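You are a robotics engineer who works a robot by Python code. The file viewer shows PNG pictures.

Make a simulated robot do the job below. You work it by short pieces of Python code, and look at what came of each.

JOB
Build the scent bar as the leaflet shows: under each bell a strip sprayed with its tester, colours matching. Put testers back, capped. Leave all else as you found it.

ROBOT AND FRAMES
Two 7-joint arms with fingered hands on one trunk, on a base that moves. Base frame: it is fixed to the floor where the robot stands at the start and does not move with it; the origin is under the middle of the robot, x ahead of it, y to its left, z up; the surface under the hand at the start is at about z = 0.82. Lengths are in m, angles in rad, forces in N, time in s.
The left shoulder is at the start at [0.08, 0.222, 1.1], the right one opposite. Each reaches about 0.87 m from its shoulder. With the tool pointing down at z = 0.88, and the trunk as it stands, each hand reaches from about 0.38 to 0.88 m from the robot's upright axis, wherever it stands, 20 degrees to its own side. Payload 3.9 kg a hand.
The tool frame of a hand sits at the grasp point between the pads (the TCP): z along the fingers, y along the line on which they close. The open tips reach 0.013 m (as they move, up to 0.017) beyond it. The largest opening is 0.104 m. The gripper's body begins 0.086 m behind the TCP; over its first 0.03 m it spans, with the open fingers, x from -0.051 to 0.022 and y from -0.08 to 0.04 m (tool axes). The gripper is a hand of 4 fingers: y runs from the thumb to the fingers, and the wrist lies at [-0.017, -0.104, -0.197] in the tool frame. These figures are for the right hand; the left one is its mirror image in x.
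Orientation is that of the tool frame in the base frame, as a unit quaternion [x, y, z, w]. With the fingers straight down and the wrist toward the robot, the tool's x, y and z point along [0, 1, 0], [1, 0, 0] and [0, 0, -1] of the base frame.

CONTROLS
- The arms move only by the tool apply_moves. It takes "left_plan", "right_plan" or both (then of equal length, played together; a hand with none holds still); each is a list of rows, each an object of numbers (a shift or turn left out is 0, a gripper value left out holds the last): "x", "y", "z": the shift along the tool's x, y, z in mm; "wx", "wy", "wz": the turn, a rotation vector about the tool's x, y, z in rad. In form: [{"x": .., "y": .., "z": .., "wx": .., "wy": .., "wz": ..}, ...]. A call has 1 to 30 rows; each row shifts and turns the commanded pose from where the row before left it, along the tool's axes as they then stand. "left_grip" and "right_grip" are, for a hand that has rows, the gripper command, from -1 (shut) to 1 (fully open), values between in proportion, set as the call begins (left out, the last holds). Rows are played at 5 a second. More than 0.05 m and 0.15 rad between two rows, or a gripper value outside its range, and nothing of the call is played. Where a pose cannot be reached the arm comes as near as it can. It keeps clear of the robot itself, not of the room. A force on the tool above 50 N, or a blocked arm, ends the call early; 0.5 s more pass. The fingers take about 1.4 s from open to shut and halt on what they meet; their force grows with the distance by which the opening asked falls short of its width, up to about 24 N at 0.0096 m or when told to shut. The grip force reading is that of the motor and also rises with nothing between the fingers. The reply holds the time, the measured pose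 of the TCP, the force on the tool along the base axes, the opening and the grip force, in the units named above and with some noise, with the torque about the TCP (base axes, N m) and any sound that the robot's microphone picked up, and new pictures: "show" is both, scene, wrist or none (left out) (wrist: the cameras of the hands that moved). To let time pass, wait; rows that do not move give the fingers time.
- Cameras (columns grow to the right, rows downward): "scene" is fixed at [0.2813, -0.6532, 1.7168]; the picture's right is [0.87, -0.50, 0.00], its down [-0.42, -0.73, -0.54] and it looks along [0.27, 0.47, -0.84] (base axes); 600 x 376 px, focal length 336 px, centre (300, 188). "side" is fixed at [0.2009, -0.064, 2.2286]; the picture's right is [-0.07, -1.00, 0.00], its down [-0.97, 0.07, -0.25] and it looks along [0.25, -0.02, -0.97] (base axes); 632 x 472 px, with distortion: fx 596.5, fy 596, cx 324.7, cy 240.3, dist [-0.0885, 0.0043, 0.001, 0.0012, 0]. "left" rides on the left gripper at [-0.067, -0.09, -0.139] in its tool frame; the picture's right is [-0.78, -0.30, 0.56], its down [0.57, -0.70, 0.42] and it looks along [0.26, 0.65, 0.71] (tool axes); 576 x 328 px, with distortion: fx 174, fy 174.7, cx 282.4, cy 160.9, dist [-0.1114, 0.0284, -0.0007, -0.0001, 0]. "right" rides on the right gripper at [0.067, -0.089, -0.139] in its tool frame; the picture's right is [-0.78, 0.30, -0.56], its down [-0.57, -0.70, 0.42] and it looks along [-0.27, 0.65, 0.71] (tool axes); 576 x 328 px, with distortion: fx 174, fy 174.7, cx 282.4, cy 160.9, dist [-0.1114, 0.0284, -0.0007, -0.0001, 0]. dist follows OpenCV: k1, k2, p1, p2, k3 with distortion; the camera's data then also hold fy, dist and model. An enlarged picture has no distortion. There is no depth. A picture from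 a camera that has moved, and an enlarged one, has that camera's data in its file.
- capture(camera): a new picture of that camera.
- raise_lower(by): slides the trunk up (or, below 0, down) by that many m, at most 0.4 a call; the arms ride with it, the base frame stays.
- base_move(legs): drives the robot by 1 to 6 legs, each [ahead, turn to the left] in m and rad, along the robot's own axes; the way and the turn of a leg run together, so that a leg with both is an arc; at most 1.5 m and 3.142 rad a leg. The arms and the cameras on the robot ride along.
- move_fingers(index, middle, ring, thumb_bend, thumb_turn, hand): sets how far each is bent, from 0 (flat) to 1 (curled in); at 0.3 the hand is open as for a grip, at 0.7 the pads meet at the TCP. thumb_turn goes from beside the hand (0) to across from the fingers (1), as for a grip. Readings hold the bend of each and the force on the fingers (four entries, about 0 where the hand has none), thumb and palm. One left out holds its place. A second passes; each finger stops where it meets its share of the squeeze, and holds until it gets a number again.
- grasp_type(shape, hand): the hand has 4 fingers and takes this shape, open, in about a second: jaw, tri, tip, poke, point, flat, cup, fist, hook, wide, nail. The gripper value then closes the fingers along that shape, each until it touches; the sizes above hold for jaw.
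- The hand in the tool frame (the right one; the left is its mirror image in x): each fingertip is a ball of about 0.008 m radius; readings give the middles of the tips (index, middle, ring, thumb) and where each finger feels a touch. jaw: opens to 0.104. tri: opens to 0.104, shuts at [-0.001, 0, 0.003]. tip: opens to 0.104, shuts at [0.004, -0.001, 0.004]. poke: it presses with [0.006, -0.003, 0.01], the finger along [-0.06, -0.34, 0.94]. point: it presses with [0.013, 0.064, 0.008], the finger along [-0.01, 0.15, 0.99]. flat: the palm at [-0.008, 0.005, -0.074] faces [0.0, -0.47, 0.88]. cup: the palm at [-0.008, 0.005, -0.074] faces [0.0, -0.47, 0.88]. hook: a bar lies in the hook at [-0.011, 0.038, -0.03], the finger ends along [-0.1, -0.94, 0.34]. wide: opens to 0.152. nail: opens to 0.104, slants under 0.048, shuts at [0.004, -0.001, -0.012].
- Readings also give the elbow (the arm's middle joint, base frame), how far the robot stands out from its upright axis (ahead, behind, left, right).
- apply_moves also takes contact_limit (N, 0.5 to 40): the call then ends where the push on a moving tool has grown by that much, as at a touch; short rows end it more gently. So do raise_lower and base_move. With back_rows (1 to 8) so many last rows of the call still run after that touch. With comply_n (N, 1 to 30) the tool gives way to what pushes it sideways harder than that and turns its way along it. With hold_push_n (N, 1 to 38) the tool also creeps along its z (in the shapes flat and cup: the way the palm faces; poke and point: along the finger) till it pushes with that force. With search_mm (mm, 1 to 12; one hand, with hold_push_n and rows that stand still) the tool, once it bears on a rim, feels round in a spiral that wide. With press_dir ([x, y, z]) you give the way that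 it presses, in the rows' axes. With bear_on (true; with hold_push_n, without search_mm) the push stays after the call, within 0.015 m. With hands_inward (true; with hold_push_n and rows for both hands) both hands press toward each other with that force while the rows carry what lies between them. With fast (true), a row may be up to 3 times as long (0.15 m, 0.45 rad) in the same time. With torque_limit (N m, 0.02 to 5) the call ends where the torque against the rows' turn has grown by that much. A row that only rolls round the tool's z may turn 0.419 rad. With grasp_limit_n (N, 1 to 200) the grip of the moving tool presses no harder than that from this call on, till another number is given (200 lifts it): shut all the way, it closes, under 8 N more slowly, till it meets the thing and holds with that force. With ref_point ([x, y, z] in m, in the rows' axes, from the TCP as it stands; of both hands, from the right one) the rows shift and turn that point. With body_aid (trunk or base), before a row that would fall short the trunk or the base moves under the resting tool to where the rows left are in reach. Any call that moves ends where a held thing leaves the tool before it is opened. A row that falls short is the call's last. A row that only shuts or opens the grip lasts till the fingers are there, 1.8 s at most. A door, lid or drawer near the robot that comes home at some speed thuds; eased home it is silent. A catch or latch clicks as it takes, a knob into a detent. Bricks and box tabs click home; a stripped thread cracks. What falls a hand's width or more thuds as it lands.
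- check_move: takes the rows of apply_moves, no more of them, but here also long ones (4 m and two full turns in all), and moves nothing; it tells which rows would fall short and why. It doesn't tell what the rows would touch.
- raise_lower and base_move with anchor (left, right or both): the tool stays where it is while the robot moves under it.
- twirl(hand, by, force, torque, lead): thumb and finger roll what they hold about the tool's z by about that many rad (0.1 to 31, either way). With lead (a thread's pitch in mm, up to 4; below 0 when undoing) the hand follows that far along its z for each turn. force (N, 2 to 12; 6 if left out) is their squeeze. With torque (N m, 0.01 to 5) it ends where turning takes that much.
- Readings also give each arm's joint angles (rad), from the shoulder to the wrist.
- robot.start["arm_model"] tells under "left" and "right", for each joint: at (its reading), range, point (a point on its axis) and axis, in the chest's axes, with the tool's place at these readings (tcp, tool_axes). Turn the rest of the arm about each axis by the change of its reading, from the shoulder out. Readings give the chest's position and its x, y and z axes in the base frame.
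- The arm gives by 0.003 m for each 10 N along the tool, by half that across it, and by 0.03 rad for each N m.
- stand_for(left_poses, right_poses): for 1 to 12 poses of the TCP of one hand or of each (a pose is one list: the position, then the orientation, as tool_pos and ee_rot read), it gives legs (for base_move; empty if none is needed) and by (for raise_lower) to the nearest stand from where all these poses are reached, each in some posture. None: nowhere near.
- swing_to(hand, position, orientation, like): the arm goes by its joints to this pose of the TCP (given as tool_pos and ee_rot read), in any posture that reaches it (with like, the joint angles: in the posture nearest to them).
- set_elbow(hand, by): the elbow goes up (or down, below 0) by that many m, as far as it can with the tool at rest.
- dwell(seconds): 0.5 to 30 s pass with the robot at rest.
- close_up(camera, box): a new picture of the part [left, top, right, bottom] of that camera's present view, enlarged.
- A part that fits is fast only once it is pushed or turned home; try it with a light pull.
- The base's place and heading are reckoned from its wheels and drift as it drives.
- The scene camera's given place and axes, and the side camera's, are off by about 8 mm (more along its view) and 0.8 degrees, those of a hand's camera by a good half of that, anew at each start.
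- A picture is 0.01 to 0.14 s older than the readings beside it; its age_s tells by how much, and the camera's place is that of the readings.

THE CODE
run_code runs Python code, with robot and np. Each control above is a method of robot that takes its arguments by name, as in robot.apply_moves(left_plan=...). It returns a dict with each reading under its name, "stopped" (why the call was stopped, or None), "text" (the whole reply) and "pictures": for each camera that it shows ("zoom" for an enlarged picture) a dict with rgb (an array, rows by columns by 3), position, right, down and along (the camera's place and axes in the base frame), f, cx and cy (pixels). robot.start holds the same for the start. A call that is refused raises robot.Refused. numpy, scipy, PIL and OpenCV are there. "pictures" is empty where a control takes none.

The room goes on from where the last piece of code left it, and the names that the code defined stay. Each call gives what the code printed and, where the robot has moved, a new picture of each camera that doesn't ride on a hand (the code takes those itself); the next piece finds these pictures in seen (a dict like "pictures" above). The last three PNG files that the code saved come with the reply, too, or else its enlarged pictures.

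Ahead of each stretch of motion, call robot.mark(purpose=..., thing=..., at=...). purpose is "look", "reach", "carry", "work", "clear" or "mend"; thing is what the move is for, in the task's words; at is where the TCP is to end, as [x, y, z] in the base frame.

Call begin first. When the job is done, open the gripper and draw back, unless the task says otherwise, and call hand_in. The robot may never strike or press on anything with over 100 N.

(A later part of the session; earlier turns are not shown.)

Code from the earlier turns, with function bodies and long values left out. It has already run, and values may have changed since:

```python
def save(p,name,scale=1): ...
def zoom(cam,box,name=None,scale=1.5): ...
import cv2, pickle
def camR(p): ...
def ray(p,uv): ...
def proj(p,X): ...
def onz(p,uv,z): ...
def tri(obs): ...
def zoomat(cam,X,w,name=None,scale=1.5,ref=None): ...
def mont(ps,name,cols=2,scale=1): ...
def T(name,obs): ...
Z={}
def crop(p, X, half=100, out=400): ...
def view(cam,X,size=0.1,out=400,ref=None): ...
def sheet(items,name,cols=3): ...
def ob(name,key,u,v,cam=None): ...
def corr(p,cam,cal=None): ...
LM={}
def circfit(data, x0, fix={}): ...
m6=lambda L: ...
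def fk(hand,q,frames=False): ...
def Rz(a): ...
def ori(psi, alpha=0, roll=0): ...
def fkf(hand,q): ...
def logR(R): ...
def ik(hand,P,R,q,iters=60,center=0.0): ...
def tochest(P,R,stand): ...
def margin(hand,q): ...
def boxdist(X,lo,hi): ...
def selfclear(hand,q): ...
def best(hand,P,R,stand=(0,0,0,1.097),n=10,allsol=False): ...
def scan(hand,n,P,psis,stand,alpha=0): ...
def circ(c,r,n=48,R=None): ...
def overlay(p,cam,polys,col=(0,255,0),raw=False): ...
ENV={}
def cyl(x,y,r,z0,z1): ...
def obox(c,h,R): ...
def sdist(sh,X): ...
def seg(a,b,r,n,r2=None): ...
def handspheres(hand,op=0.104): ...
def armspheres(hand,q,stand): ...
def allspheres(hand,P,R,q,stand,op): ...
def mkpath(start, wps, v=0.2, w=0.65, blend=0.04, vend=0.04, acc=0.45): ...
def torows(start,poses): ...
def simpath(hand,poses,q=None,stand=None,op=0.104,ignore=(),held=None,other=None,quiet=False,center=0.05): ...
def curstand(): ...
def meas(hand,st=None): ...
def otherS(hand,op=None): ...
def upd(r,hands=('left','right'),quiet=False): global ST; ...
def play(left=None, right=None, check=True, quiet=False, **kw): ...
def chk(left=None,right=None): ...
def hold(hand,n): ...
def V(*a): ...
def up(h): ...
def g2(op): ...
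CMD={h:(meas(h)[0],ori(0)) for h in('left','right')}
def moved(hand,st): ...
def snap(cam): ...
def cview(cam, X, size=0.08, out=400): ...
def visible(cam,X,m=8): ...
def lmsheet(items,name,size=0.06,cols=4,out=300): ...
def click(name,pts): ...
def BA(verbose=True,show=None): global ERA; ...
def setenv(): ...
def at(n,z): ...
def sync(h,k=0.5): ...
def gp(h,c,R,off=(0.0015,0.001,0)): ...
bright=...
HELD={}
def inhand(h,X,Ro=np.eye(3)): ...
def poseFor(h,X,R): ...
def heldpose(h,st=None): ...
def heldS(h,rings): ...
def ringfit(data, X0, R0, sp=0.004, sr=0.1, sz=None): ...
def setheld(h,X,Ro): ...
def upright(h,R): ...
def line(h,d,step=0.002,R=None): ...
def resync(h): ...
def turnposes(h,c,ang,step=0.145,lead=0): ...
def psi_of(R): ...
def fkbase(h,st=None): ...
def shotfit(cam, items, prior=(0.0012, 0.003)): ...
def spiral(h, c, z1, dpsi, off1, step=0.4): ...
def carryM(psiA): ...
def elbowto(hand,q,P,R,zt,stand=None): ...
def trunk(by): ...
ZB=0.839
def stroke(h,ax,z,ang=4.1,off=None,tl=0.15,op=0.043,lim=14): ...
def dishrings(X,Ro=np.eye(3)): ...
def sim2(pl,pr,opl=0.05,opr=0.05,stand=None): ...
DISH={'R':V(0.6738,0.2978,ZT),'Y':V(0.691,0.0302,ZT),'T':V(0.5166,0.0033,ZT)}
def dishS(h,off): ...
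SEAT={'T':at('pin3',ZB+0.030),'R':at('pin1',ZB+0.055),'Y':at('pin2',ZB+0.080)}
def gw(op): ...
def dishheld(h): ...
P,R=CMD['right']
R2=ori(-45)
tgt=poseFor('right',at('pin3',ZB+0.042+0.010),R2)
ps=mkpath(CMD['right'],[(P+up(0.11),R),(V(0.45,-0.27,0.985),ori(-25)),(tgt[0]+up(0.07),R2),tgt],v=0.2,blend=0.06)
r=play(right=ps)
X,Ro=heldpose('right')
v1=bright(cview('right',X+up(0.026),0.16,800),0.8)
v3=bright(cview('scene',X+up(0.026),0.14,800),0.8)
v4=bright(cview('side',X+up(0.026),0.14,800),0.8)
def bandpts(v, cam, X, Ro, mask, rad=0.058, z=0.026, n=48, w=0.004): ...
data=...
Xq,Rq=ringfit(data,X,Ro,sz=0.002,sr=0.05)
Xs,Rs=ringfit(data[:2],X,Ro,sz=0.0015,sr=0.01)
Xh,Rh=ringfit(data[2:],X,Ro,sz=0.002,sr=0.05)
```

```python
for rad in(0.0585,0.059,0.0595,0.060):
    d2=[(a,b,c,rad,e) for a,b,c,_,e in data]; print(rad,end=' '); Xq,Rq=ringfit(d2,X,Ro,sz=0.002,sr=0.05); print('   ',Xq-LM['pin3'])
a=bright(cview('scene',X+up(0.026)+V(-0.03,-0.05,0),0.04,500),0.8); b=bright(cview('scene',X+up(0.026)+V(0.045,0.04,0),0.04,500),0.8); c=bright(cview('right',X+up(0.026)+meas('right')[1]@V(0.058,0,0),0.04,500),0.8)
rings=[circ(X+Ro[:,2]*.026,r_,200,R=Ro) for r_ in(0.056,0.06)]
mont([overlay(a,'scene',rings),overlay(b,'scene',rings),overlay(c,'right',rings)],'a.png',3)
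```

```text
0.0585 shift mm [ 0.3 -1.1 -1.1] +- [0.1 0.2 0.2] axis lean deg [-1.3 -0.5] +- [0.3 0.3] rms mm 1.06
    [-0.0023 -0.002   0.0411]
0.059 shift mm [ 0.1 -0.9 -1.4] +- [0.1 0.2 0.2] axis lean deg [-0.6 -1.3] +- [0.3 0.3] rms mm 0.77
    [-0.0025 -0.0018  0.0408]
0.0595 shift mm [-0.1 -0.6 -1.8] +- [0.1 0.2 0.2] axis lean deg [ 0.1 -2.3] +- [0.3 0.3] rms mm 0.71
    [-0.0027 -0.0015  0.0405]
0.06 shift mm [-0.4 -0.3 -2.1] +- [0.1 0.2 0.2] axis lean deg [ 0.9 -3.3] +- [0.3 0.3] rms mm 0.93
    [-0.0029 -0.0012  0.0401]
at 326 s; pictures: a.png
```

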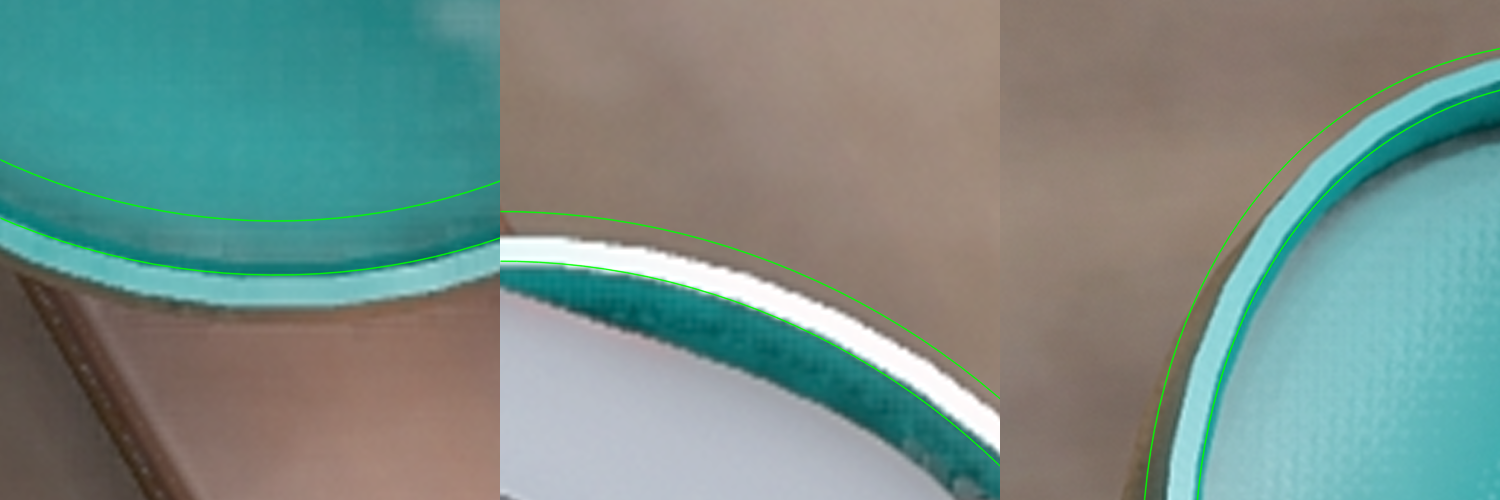

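```python
d2=[(a,b,c,0.0591,e) for a,b,c,_,e in data]
Xh,Rh=ringfit(d2[2:],X,Ro,sz=0.002,sr=0.05); print(Xh+Rh[:,2]*.026-LM['pin3'])
Xs,Rs=ringfit(d2[:2],X,np.eye(3),sz=0.002,sr=0.02); print(Xs+Rs[:,2]*.026-LM['pin3'])
Xs,Rs=ringfit(d2[:1],X,np.eye(3),sz=0.001,sr=0.003); print(Xs+Rs[:,2]*.026-LM['pin3'])
Xs,Rs=ringfit(d2[1:2],X,np.eye(3),sz=0.001,sr=0.003); print(Xs+Rs[:,2]*.026-LM['pin3'])
lmsheet([(n,'right') for n in ['topL','topM','capR','capY','screwR','tabRa','bRa']]+[('topL','scene'),('topL','side'),('screwR','scene')],'b.png')
```

```text
shift mm [-0.1  0.9 -0.5] +- [0.2 0.4 0.3] axis lean deg [ 0.7 -2.8] +- [0.4 0.3] rms mm 0.44
[-0.0024 -0.0013  0.0677]
shift mm [ 0.8 -1.6 -1.6] +- [0.3 0.4 0.6] axis lean deg [-2.6 -0.1] +- [0.7 0.7] rms mm 0.69
[-0.0029 -0.0025  0.0666]
shift mm [-0.6 -2.3  1.7] +- [0.2 0.2 0.8] axis lean deg [-0.2 -0. ] +- [0.2 0.2] rms mm 0.84
[-0.0033 -0.0031  0.0699]
shift mm [-0.2 -1.5 -0.1] +- [0.3 0.4 1. ] axis lean deg [ 0. -0.] +- [0.2 0.2] rms mm 0.44
[-0.0027 -0.0024  0.0681]
at 326 s; pictures: b.png
```

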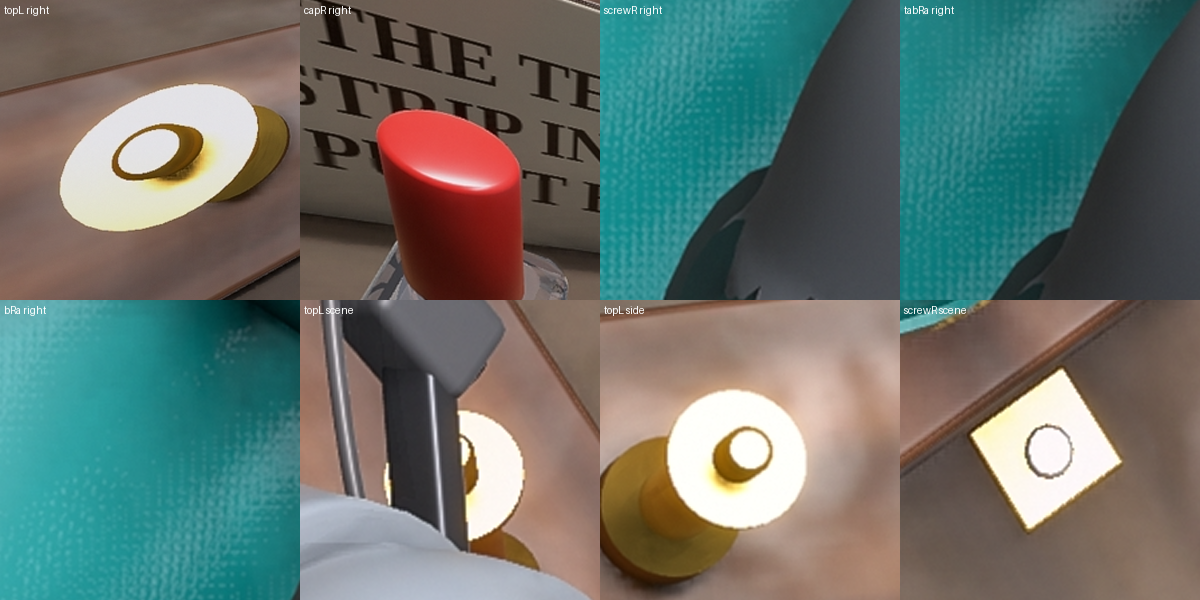

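```python
def rimpatches(cam,X,Ro,angs,Rref,rad=0.0591,z=0.026,size=0.05,w=0.0045):
    data=[]; ims=[]
    for a in angs:
        dirv=Rref@V(np.cos(np.radians(a)),np.sin(np.radians(a)),0); dirv-=Ro[:,2]*(dirv@Ro[:,2]); dirv/=np.linalg.norm(dirv); t=np.cross(Ro[:,2],dirv); c=X+Ro[:,2]*z
        if not visible(cam,c+dirv*rad): continue
        v=cview(cam,c+dirv*rad,size,300); q=corr(v,cam); g=cv2.GaussianBlur(v['rgb'].astype(np.float32).sum(2),(0,0),0.8); pts=[]
        for da in(-0.12,0,0.12):
            d=dirv*np.cos(da)+t*np.sin(da); k=np.linspace(-w,w,61); uv=proj(q,c+d*(rad+k[:,None])).astype(np.float32)
            val=cv2.remap(g,uv[:,0][None].copy(),uv[:,1][None].copy(),cv2.INTER_LINEAR)[0]
            box=np.convolve(val,np.r_[-np.ones(5)/10,np.ones(14)/14,-np.ones(5)/10],'valid'); i=box.argmax()
            if box[i]>25 and 0<i<len(box)-1: pts.append(tuple((uv[i+11]+uv[i+12])/2))
        im=np.ascontiguousarray(v['rgb']).copy()
        for p in pts: cv2.circle(im,(int(round(p[0])),int(round(p[1]))),2,(255,0,255),-1)
        cv2.putText(im,'%s %d'%(cam,a),(4,14),0,0.5,(255,255,255)); ims.append(im)
        if pts: data.append((v,cam,z,rad,pts))
    return data,ims
P,R=meas('right'); X1=X+V(-0.0002,-0.0012,0)
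dh,i1=rimpatches('right',X1,Ro,[60,35,10,-15,-40,-60,-135,-150],R)
ds,i2=rimpatches('scene',X1,Ro,[200,225,250,20],np.eye(3)); dd,i3=rimpatches('side',X1,Ro,[0,30,60,90],np.eye(3))
mont(i1+i2+i3,'a.png',4)
Xh,Rh=ringfit(dh,X,Ro,sz=0.002,sr=0.05); print(Xh-LM['pin3'])
Xq,Rq=ringfit(dh+ds+dd,X,Ro,sz=0.002,sr=0.05); print(Xq-LM['pin3'])
```

```text
shift mm [-0.1 -1.7 -1.6] +- [0.1 0.4 0.2] axis lean deg [-0.7 -0.6] +- [0.4 0.2] rms mm 0.05
[-0.0027 -0.0026  0.0406]
shift mm [-0.1 -1.9 -1.5] +- [0.1 0.2 0.1] axis lean deg [-0.3 -0.4] +- [0.3 0.2] rms mm 0.31
[-0.0027 -0.0028  0.0407]
at 326 s; pictures: a.png
```

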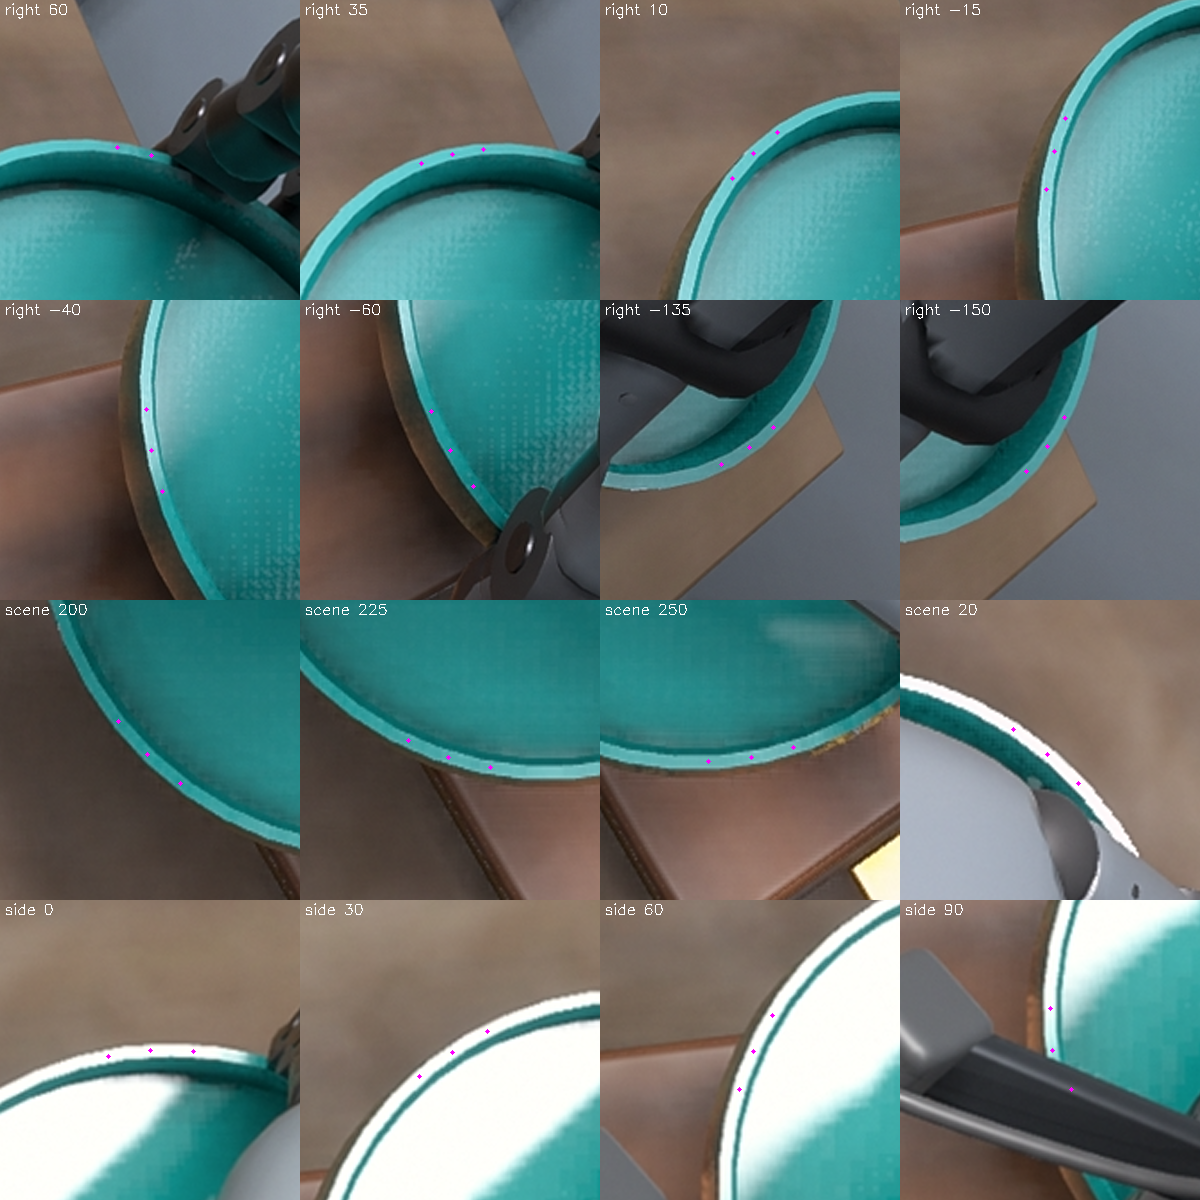

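```python
def lower(h,Xnow,Xto,over=0.002,lim=5,fast=0.005):
    d=np.array(Xto)-Xnow; P,R=CMD[h]; dz=-d[2]+over
    ps=[(P+V(d[0]*.6,d[1]*.6,-fast*0.4),R),(P+V(d[0],d[1],-fast),R)]; n=int(np.ceil((dz-fast)/0.002))
    ps+=[(P+V(d[0],d[1],-fast-(dz-fast)*(k+1)/n),R) for k in range(n)]
    r=play(**{h:ps},contact_limit=lim)
    if r['stopped']: CMD[h]=(V(*CMD[h][0][:2],meas(h)[0][2]),CMD[h][1])
    print('held - target mm',np.round((heldpose(h)[0]-Xto)*1000,1)); return r
setheld('right',Xq,Rq); sync('right',0.7)
r=lower('right',Xq,SEAT['T'],lim=6)
```

```text
t 329.1 stopped: None {'right_touch': [[0.0113, 0.0567, -0.0091], [-0.0095, 0.0613, 0.0012], [-0.0334, 0.0555, -0.0004], [-0.0001, -0.0577, -0.0064]], "right joints allow a turn about the tool's z of": [5.411, -0.524]}
  right [ 0.3938 -0.4911  0.8866] dcmd [-0.   0.9 -0.3] [-0.   0.1  0.1] F [-1.5, -0.5, -0.1] T [0.03, 0.04, 0.01] op 0.1138 gf 16.6 ff [9.7, 6.1, 4.7, 0.1, 20.5, 0.1] 
     q [1.435, 1.419, -1.763, 1.857, -2.222, 0.883, -1.667] elbow [0.0402, -0.5207, 1.2759] chestz 1.2111
held - target mm [ 0.7  1.1 -2.3]
at 329 s; pictures: scene, side
```

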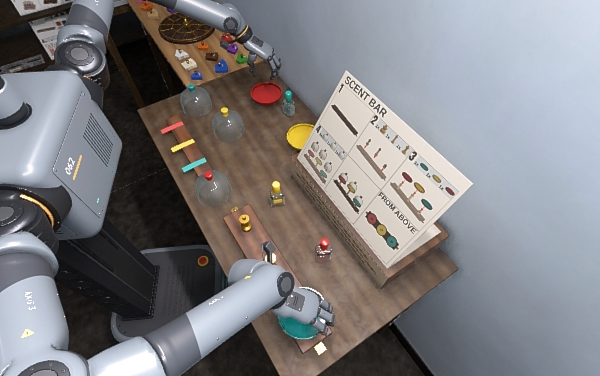

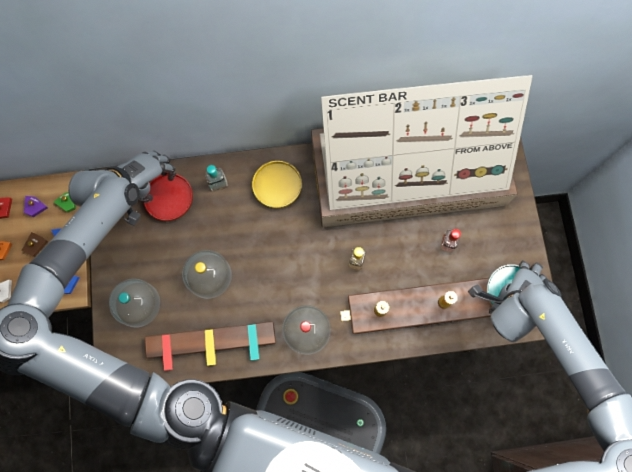

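```python
robot.mark(purpose='work',thing='press the teal dish home',at=CMD['right'][0].tolist())
z0=meas('right')[0][2]
r=play(right=hold('right',8),hold_push_n=15); print(meas('right')[0][2]-z0,r['right_fingertips'])
snap('right'); X,Ro=heldpose('right'); P,R=meas('right')
HA=[55,35,10,-15,-40,-58,-135,-150]
dh,i1=rimpatches('right',X+up(0.002),Ro,HA,R); mont(i1,'a.png',4)
Xh,Rh=ringfit(dh,X,Ro,sz=0.004,sr=0.05); print(Xh-SEAT['T'])
```

```text
t 331.2 stopped: None {'left_mean force': [-0.06, -0.04, 0.15], 'right_mean force': [-3.0, -0.58, 11.16], 'right_touch': [[0.0119, 0.0569, -0.0092], [-0.0094, 0.0612, 0.0008], [-0.0331, 0.0547, -0.001], [0.0001, -0.0578, -0.0074]], "right joints allow a turn about the tool's z of": [5.411, -0.524]}
  right [ 0.3945 -0.4923  0.8864] dcmd [ 0.7 -0.3 -0.5] [-0.4 -0.3  0.1] F [-3.8, -0.9, 12.1] T [0.01, 0.1, -0.02] op 0.1143 gf 15.8 ff [10.8, 5.6, 4.4, 0.0, 21.5, 0.0] 
     q [1.429, 1.41, -1.761, 1.85, -2.231, 0.88, -1.66] elbow [0.0394, -0.5197, 1.274] chestz 1.2111
-0.000200000000000089 [[0.0131, 0.0632, -0.0002], [-0.011, 0.0655, 0.0007], [-0.0348, 0.0587, 0.0007], [-0.0002, -0.0635, -0.0009]]
shift mm [ 0.5 -1.   0.8] +- [0.1 0.4 0.2] axis lean deg [0.  0.2] +- [0.4 0.2] rms mm 0.06
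[ 0.002  -0.0011 -0.0017]
at 331 s; pictures: scene, side, a.png
```

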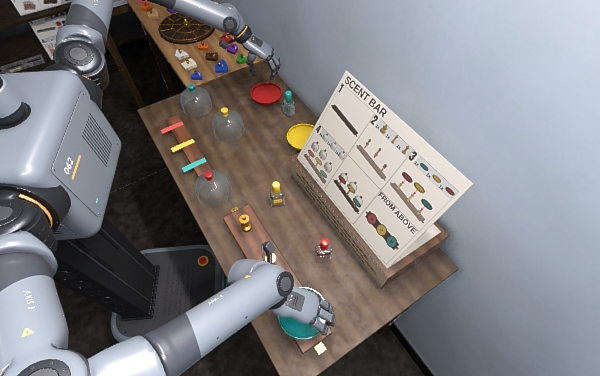

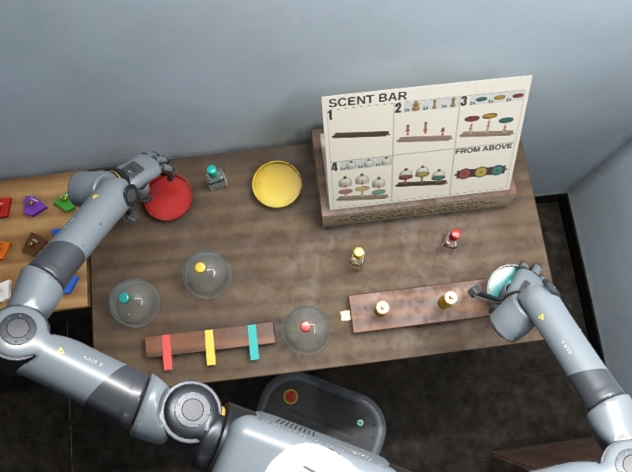

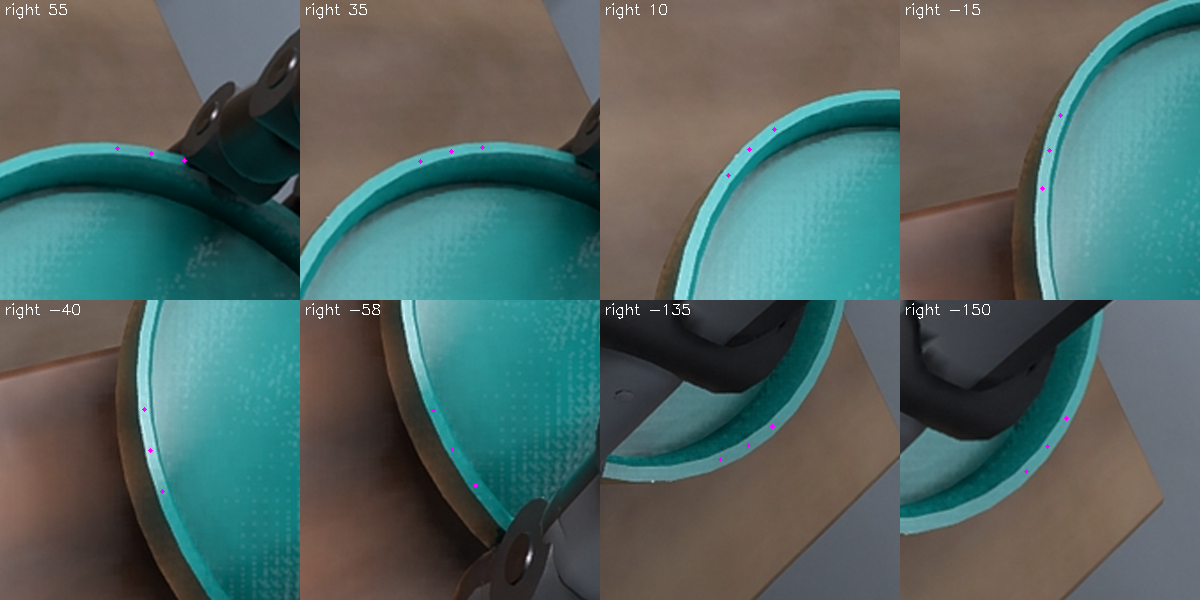

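```python
snap('left');snap('side');snap('scene')
out=[]
for n in 'YR':
    d1,i1=rimpatches('side',DISH[n]-up(0.001),np.eye(3),range(0,360,45),np.eye(3)); d2,i2=rimpatches('scene',DISH[n]-up(0.001),np.eye(3),[0,45,90,135,180,225],np.eye(3))
    if n=='Y': mont(i1+i2,'a.png',5,0.8)
    if n=='R': d1=[d for d in d1]; mont(i1+i2,'b.png',5,0.8)
    Z['rim',n]=(d1,d2)
d1,i1=rimpatches('side',SEAT['T']-up(0.001),np.eye(3),[0,30,60],np.eye(3)); d2,i2=rimpatches('scene',SEAT['T']-up(0.001),np.eye(3),[200,225,250,20],np.eye(3))
Xs,Rs=ringfit(d1+d2,SEAT['T'],np.eye(3),sz=0.01,sr=0.01); print('T seated rim z',Xs[2]+0.026, Xs-SEAT['T'])
Xs,Rs=ringfit(sum(Z['rim','Y'],[]),DISH['Y'],np.eye(3),sz=0.01,sr=0.01); print('Y rim z',Xs[2]+0.026,Xs)
BA(show=['postS','postM','postL','topS','topM','topL','tabLa'])
```

```text
shift mm [ 0.5 -0.  -1. ] +- [0.2 0.1 0.4] axis lean deg [0.4 0.3] +- [0.  0.4] rms mm 0.11
T seated rim z 0.8940457223643373 [ 0.0005 -0.     -0.001 ]
shift mm [ 0.1  0.2 -0.9] +- [0.1 0.1 0.2] axis lean deg [ 0.2 -0.3] +- [0.1 0.1] rms mm 0.28
Y rim z 0.843793152659944 [0.6911 0.0304 0.8178]
side [-3.3  5.7  8.6] [-0.19 -0.29 -0.97] +- [2.3 3.4 1.2]
scene [  6.8   0.5 -11.5] [ 0.62 -0.16 -0.92] +- [1.7 1.5 1.2]
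left [-0.9 -0.9 -5.3] [ 0.27 -0.02 -0.01] +- [0.6 0.6 0.9]
right [ -2.5   6.3 -10. ] [0.02 0.14 0.05] +- [0.6 0.6 0.7]
postS [0.6721 0.423  0.8598] +- [0.8 0.7 1.1]
postM [0.5401 0.3401 0.8858] +- [0.7 0.6 0.9]
postL [ 0.5453 -0.5194  0.9101] +- [0.4 0.5 1. ]
topS [ 0.3888 -0.4976  0.8814] +- [0.5 0.5 1.4]
topM [ 0.3691 -0.1982  0.906 ] +- [0.5 0.5 1.2]
topL [ 0.379  -0.3479  0.931 ] +- [0.5 0.5 0.9]
tabLa [ 0.3747 -0.1059  0.8203] +- [0.4 0.4 0.8]
era [ 0.0003 -0.0007  0.0134] rms mm 0.32 bad [('bLb', 'scene', 1.0), ('tabLb', 'scene', 0.9), ('bRa', 'right', 1.2)] shots [0.0008 0.0006 0.0007 0.0004 0.0011 0.0005]
at 331 s; pictures: a.png, b.png
```

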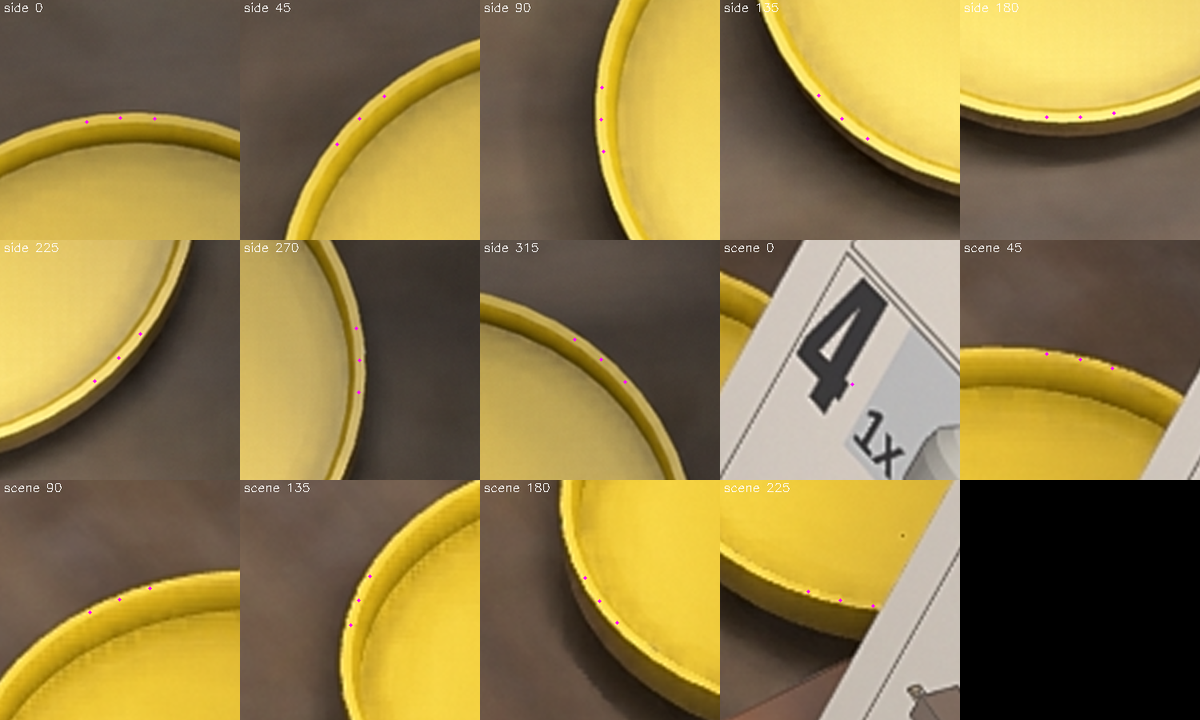

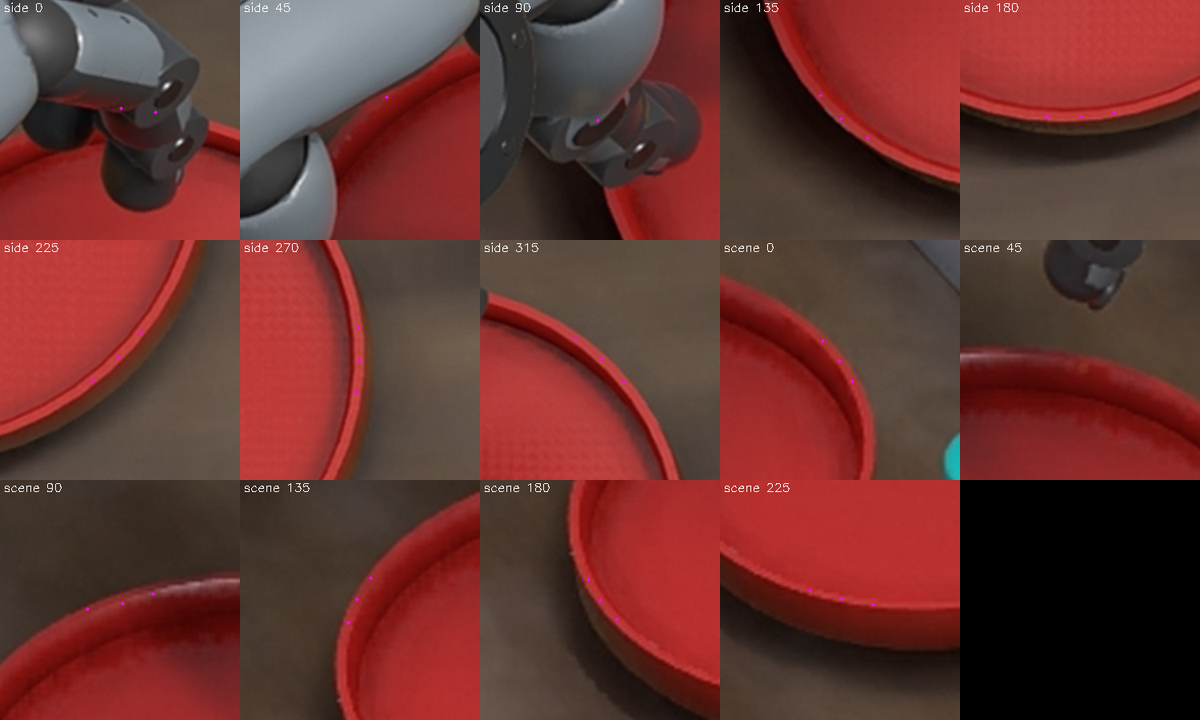

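```python
CMD['right']=meas('right'); z0=CMD['right'][0][2]
r=play(right=line('right',up(0.004),0.002)+[(CMD['right'][0]+up(0.004),CMD['right'][1])]*2); print(meas('right')[0][2]-z0)
if r['right_mean force'][2]>-2.5:
    r=play(right=line('right',up(0.003),0.001)+[(CMD['right'][0]+up(0.003),CMD['right'][1])]*3,contact_limit=4); print(meas('right')[0][2]-z0)
snap('scene');snap('side')
d1,i1=rimpatches('side',SEAT['T']+up(0.001),np.eye(3),[0,30,60],np.eye(3)); d2,i2=rimpatches('scene',SEAT['T']+up(0.001),np.eye(3),[200,225,250,20],np.eye(3))
Xs,Rs=ringfit(d1+d2,SEAT['T'],np.eye(3),sz=0.01,sr=0.01); print('rim z',Xs[2]+0.026); mont(i1+i2,'a.png',4,0.6)
```

```text
t 332.5 stopped: None {'left_mean force': [-0.06, -0.28, 0.08], 'right_mean force': [-2.89, -1.67, 7.79], 'right_touch': [[0.0123, 0.057, -0.0086], [-0.0101, 0.0605, 0.0017], [-0.0334, 0.0539, 0.0], [0.0001, -0.0575, -0.0074]], "right joints allow a turn about the tool's z of": [5.411, -0.524]}
  right [ 0.3944 -0.4926  0.8868] dcmd [-0.1 -0.3 -3.6] [ 0.  -0.1 -0.1] F [-3.1, -1.3, 7.0] T [0.02, 0.04, 0.0] op 0.1141 gf 16.3 ff [9.8, 6.1, 4.7, 0.0, 20.4, 0.0] 
     q [1.428, 1.414, -1.758, 1.855, -2.236, 0.883, -1.655] elbow [0.0378, -0.5209, 1.274] chestz 1.2104
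0.00040000000000006697
t 334.2 stopped: None {'left_mean force': [0.1, 0.06, -0.06], 'right_mean force': [-1.51, -1.7, 2.49], 'right_touch': [[0.0107, 0.0564, -0.0073], [-0.0101, 0.0607, 0.0008], [-0.0333, 0.0551, -0.0005], [0.0002, -0.0579, -0.0058]], "right joints allow a turn about the tool's z of": [5.411, -0.524]}
  right [ 0.3947 -0.4914  0.8862] dcmd [ 0.2  0.9 -7.2] [ 0.2  0.2 -0. ] F [-2.2, -1.1, 2.9] T [0.0, 0.1, -0.02] op 0.1155 gf 15.7 ff [9.8, 5.6, 4.8, 0.0, 19.4, 0.0] 
     q [1.429, 1.415, -1.758, 1.859, -2.232, 0.887, -1.658] elbow [0.0378, -0.5209, 1.274] chestz 1.2101
-0.00019999999999997797
shift mm [ 0.3  0.  -1. ] +- [0.2 0.3 0.4] axis lean deg [0.2 0.4] +- [0.5 0.4] rms mm 0.13
rim z 0.8940360241743058
at 334 s; pictures: scene, side, a.png
```

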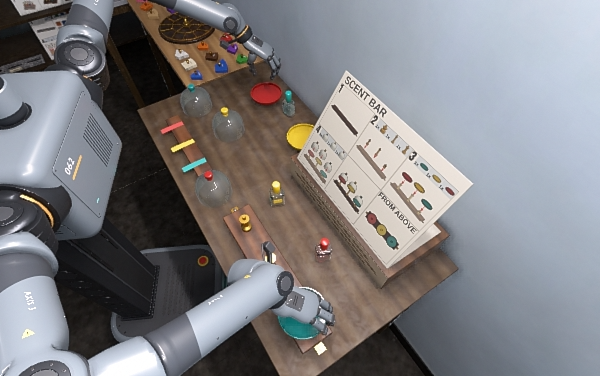

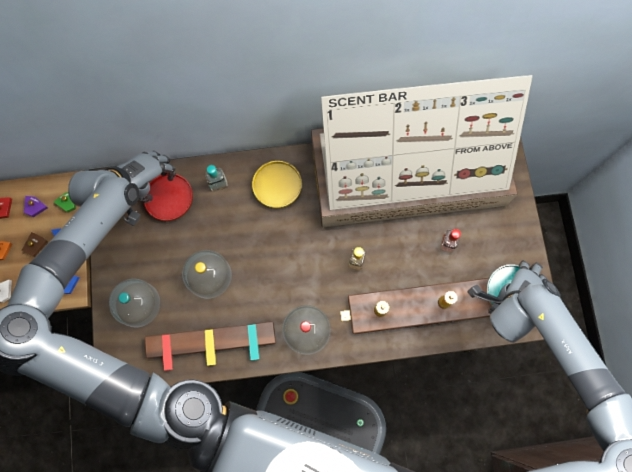

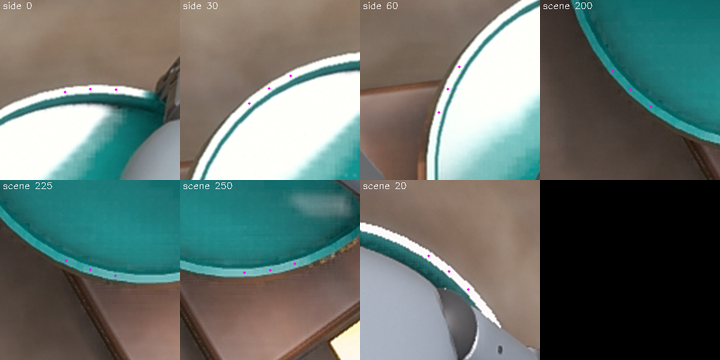

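```python
r=play(right=line('right',up(0.007),0.0024)+[(CMD['right'][0]+up(0.007),CMD['right'][1])]*3); print(meas('right')[0][2]-z0)
snap('scene');snap('side')
d1,i1=rimpatches('side',SEAT['T']+up(0.001),np.eye(3),[0,30,60],np.eye(3)); d2,i2=rimpatches('scene',SEAT['T']+up(0.001),np.eye(3),[200,225,250,20],np.eye(3))
Xs,Rs=ringfit(d1+d2,SEAT['T'],np.eye(3),sz=0.01,sr=0.01); print('rim z',Xs[2]+0.026); mont(i1+i2,'a.png',4,0.6)
```

```text
t 335.9 stopped: None {'left_mean force': [-0.16, -0.14, 0.05], 'right_mean force': [-2.87, -0.35, -3.09], 'right_touch': [[0.0118, 0.0568, -0.0069], [-0.0102, 0.0608, 0.0012], [-0.0329, 0.0541, -0.0004], [0.0002, -0.0582, -0.006]], "right joints allow a turn about the tool's z of": [5.411, -0.524]}
  right [ 0.395  -0.4916  0.8907] dcmd [ 0.5  0.7 -9.7] [ 0.2  0.2 -0. ] F [-3.1, -0.4, -3.4] T [0.02, 0.02, -0.03] op 0.1149 gf 15.9 ff [9.4, 5.4, 4.8, 0.0, 20.2, 0.1] 
     q [1.436, 1.424, -1.754, 1.862, -2.218, 0.89, -1.672] elbow [0.0362, -0.5174, 1.2796] chestz 1.2101
0.0043000000000000815
shift mm [0.3 0.1 2.9] +- [0.2 0.3 0.4] axis lean deg [0.4 0.4] +- [0.5 0.4] rms mm 0.12
rim z 0.8978931962780072
at 336 s; pictures: scene, side, a.png
```

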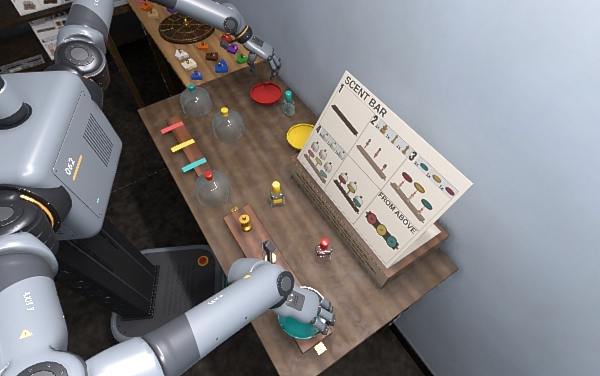

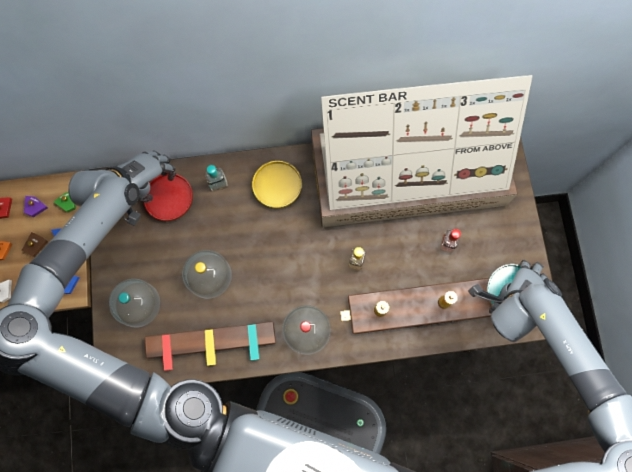

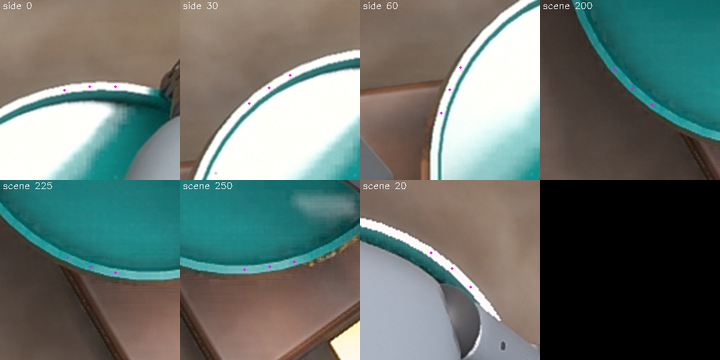

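```python
CMD['right']=meas('right'); P,R=CMD['right']
ps=mkpath(CMD['right'],[(P+V(-0.0008,0,0.011),R)],v=0.04)
r=play(right=ps,grasp_limit_n=24,right_grip=-1)
r=play(right=line('right',up(-0.0145),0.003),contact_limit=6)
r=play(right=hold('right',16),hold_push_n=30); print(meas('right')[0][2]-z0,r['right_fingertips'])
snap('scene');snap('side')
d1,i1=rimpatches('side',SEAT['T']-up(0.001),np.eye(3),[0,30,60],np.eye(3)); d2,i2=rimpatches('scene',SEAT['T']-up(0.001),np.eye(3),[200,225,250,20],np.eye(3))
Xs,Rs=ringfit(d1+d2,SEAT['T'],np.eye(3),sz=0.01,sr=0.01); print('rim z',Xs[2]+0.026); mont(i1+i2,'a.png',4,0.6)
```

```text
t 337.5 stopped: None {'right_touch': [[0.0119, 0.0568, -0.0078], [-0.0104, 0.0605, 0.0004], [-0.0325, 0.0551, 0.0], [0.0005, -0.0576, -0.0064]], "right joints allow a turn about the tool's z of": [5.411, -0.524]}
  right [ 0.3937 -0.4927  0.9028] dcmd [-0.5 -1.1  1.1] [-0.1 -0.1  0.1] F [-0.4, 0.5, -2.8] T [0.0, -0.02, 0.01] op 0.1118 gf 23.9 ff [14.0, 8.7, 6.9, 0.0, 28.1, 0.1] 
     q [1.45, 1.45, -1.747, 1.88, -2.199, 0.899, -1.693] elbow [0.0329, -0.5217, 1.2821] chestz 1.2107
t 339.0 stopped: None {'right_touch': [[0.0114, 0.0576, -0.0083], [-0.0102, 0.0605, 0.0016], [-0.0329, 0.0555, -0.0007], [0.0001, -0.0565, -0.0073]], "right joints allow a turn about the tool's z of": [5.411, -0.524]}
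  right [ 0.3928 -0.4929  0.889 ] dcmd [-1.4 -1.3  1.8] [-0.1 -0.1  0.1] F [-0.4, 0.9, -1.9] T [0.03, -0.01, 0.02] op 0.1118 gf 23.9 ff [13.9, 8.3, 7.5, 0.0, 29.2, 0.1] 
     q [1.426, 1.426, -1.751, 1.864, -2.231, 0.887, -1.665] elbow [0.0394, -0.5208, 1.2723] chestz 1.2107
t 342.4 stopped: None {'left_mean force': [-0.24, -0.13, 0.02], 'right_mean force': [-4.59, 0.36, 24.08], 'right_touch': [[0.0121, 0.0582, -0.0105], [-0.0102, 0.0622, 0.0002], [-0.0329, 0.0567, -0.0025], [-0.0009, -0.0556, -0.0098]], "right joints allow a turn about the tool's z of": [5.411, -0.524]}
  right [ 0.3936 -0.4906  0.8856] dcmd [-0.6  1.  -1.6] [ 0.1 -0.3 -0.1] F [-5.5, 0.4, 27.6] T [0.15, 0.21, -0.07] op 0.1121 gf 23.6 ff [16.8, 10.5, 4.9, 0.1, 36.2, 0.0] 
     q [1.412, 1.408, -1.745, 1.845, -2.236, 0.878, -1.658] elbow [0.0387, -0.5193, 1.2724] chestz 1.2106
-0.0007999999999999119 [[0.0125, 0.0641, 0.0001], [-0.0112, 0.0668, 0.0012], [-0.0348, 0.0611, 0.0002], [-0.0014, -0.0629, -0.0005]]
shift mm [ 0.5 -0.5 -1. ] +- [0.2 0.3 0.4] axis lean deg [0.3 0.5] +- [0.5 0.4] rms mm 0.11
rim z 0.8939871292787641
at 342 s; pictures: scene, side, a.png
```

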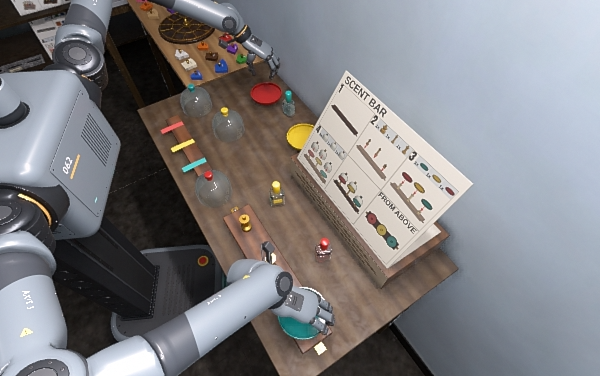

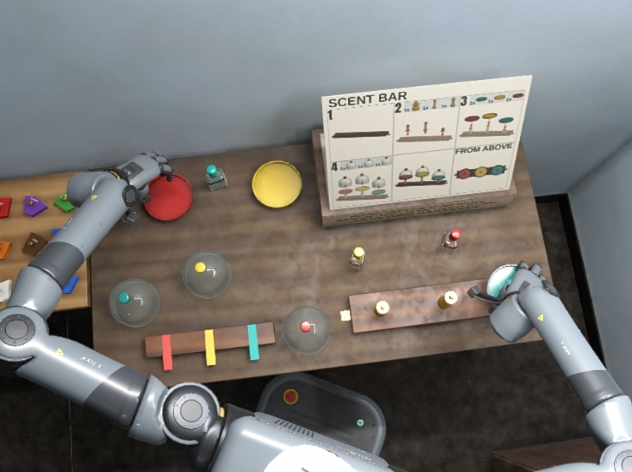

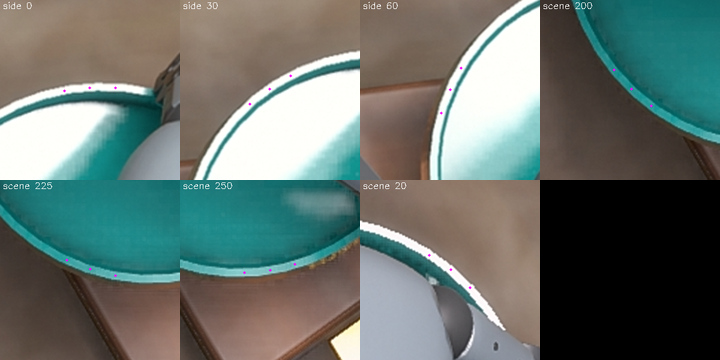

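```python
robot.mark(purpose='clear',thing='teal dish',at=[0.32,-0.66,1.03])
CMD['right']=meas('right')
r=play(right=line('right',up(0.019),0.005)+[(CMD['right'][0]+up(0.019),CMD['right'][1])]*1); CMD['right']=(meas('right')[0]-up(max(r['right_ft_force'][2]+1,0)*0.0007),CMD['right'][1])
r=play(right=hold('right',3),right_grip=gw(0.143),grasp_limit_n=16); sync('right',1)
ENV['dishT']=cyl(*SEAT['T'][:2],0.0602,SEAT['T'][2],SEAT['T'][2]+0.025)
P,R=CMD['right']; pr=mkpath(CMD['right'],[(P+up(0.07),R),(V(0.32,-0.66,1.03),ori(-55))],v=0.2)
simpath('right',pr,op=0.143,center=0,ignore=['dishT'])
r=play(right=pr)
robot.mark(purpose='reach',thing='red dish',at=(DISH['R']+up(0.016)).tolist())
r=upd(robot.grasp_type(shape='wide',hand='left'),('left',))
snap('scene');snap('side')
d1,i1=rimpatches('side',SEAT['T']-up(0.001),np.eye(3),range(0,360,60),np.eye(3)); d2,i2=rimpatches('scene',SEAT['T']-up(0.001),np.eye(3),range(0,360,60),np.eye(3))
Xs,Rs=ringfit(d1+d2,SEAT['T'],np.eye(3),sz=0.01,sr=0.02); print('rim z',Xs[2]+0.026); mont(i1+i2,'a.png',6,0.6)
```

```text
t 343.7 stopped: None {'right_touch': [[0.0117, 0.0571, -0.0079], [-0.0097, 0.0612, 0.0009], [-0.033, 0.0557, -0.0015], [0.0012, -0.0567, -0.0071]], "right joints allow a turn about the tool's z of": [5.411, -0.524]}
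  right [ 0.393  -0.4906  0.8877] dcmd [ -0.6   0.  -16.9] [0.1 0.4 0.3] F [-0.2, 2.5, -1.9] T [0.02, 0.03, -0.01] op 0.112 gf 23.9 ff [16.9, 10.1, 4.5, 0.0, 31.7, 0.1] 
     q [1.417, 1.428, -1.742, 1.864, -2.224, 0.888, -1.672] elbow [0.0395, -0.5216, 1.2756] chestz 1.2111
t 345.5 stopped: None {'left_mean force': [0.14, 0.15, -0.04], 'right_mean force': [0.22, 0.57, -0.47], "right joints allow a turn about the tool's z of": [5.411, -0.524]}
  right [ 0.3934 -0.4912  0.8889] dcmd [ 0.4 -0.6  1.2] [-0.   0.4  0.1] F [-0.1, 0.1, -0.2] T [0.0, -0.01, -0.02] op 0.1439 gf 0.0 ff [0.0, 0.0, 0.0, 0.0, 0.0, 0.1] 
     q [1.417, 1.428, -1.742, 1.864, -2.225, 0.888, -1.672] elbow [0.0375, -0.5197, 1.2776] chestz 1.2112
right rows 9 ikerr 0.000 margin 0.60 self 0.176 dq 0.09 elbowz 1.28 [] q [ 1.55  1.84 -1.71  1.67 -1.76  0.89 -2.29]
t 347.9 stopped: None {"right joints allow a turn about the tool's z of": [2.618, -0.349]}
  right [ 0.3183 -0.6611  1.0283] dcmd [-1.7 -1.1 -1.7] [ 0.3 -0.  -0.2] F [-0.8, -0.8, -0.6] T [-0.01, -0.02, -0.03] op 0.1439 gf 0.1 ff [0.0, 0.0, 0.1, 0.0, 0.0, 0.0] 
     q [1.478, 1.838, -1.634, 1.674, -1.761, 0.899, -2.293] elbow [-0.0765, -0.5047, 1.3078] chestz 1.2112
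t 348.8 stopped: None 
  left [0.6719 0.2988 0.9297] dcmd [-1.9  1.   1. ] [ 0.2  0.1 -0.2] F [-0.2, 1.4, -0.1] T [-0.03, -0.03, -0.02] op 0.1448 gf 0.0 ff [0.0, 0.1, 0.1, 0.0, 0.0, 0.0] 
     q [1.215, 1.902, -1.689, 1.756, 2.154, -0.464, -0.494] elbow [0.2959, 0.4141, 1.2996] chestz 1.2112
shift mm [-0.4 -0.5 -1.3] +- [0.1 0.1 0.2] axis lean deg [ 0.4 -0.1] +- [0.2 0.3] rms mm 0.24
rim z 0.8937167766248096
at 349 s; pictures: scene, side, a.png
```

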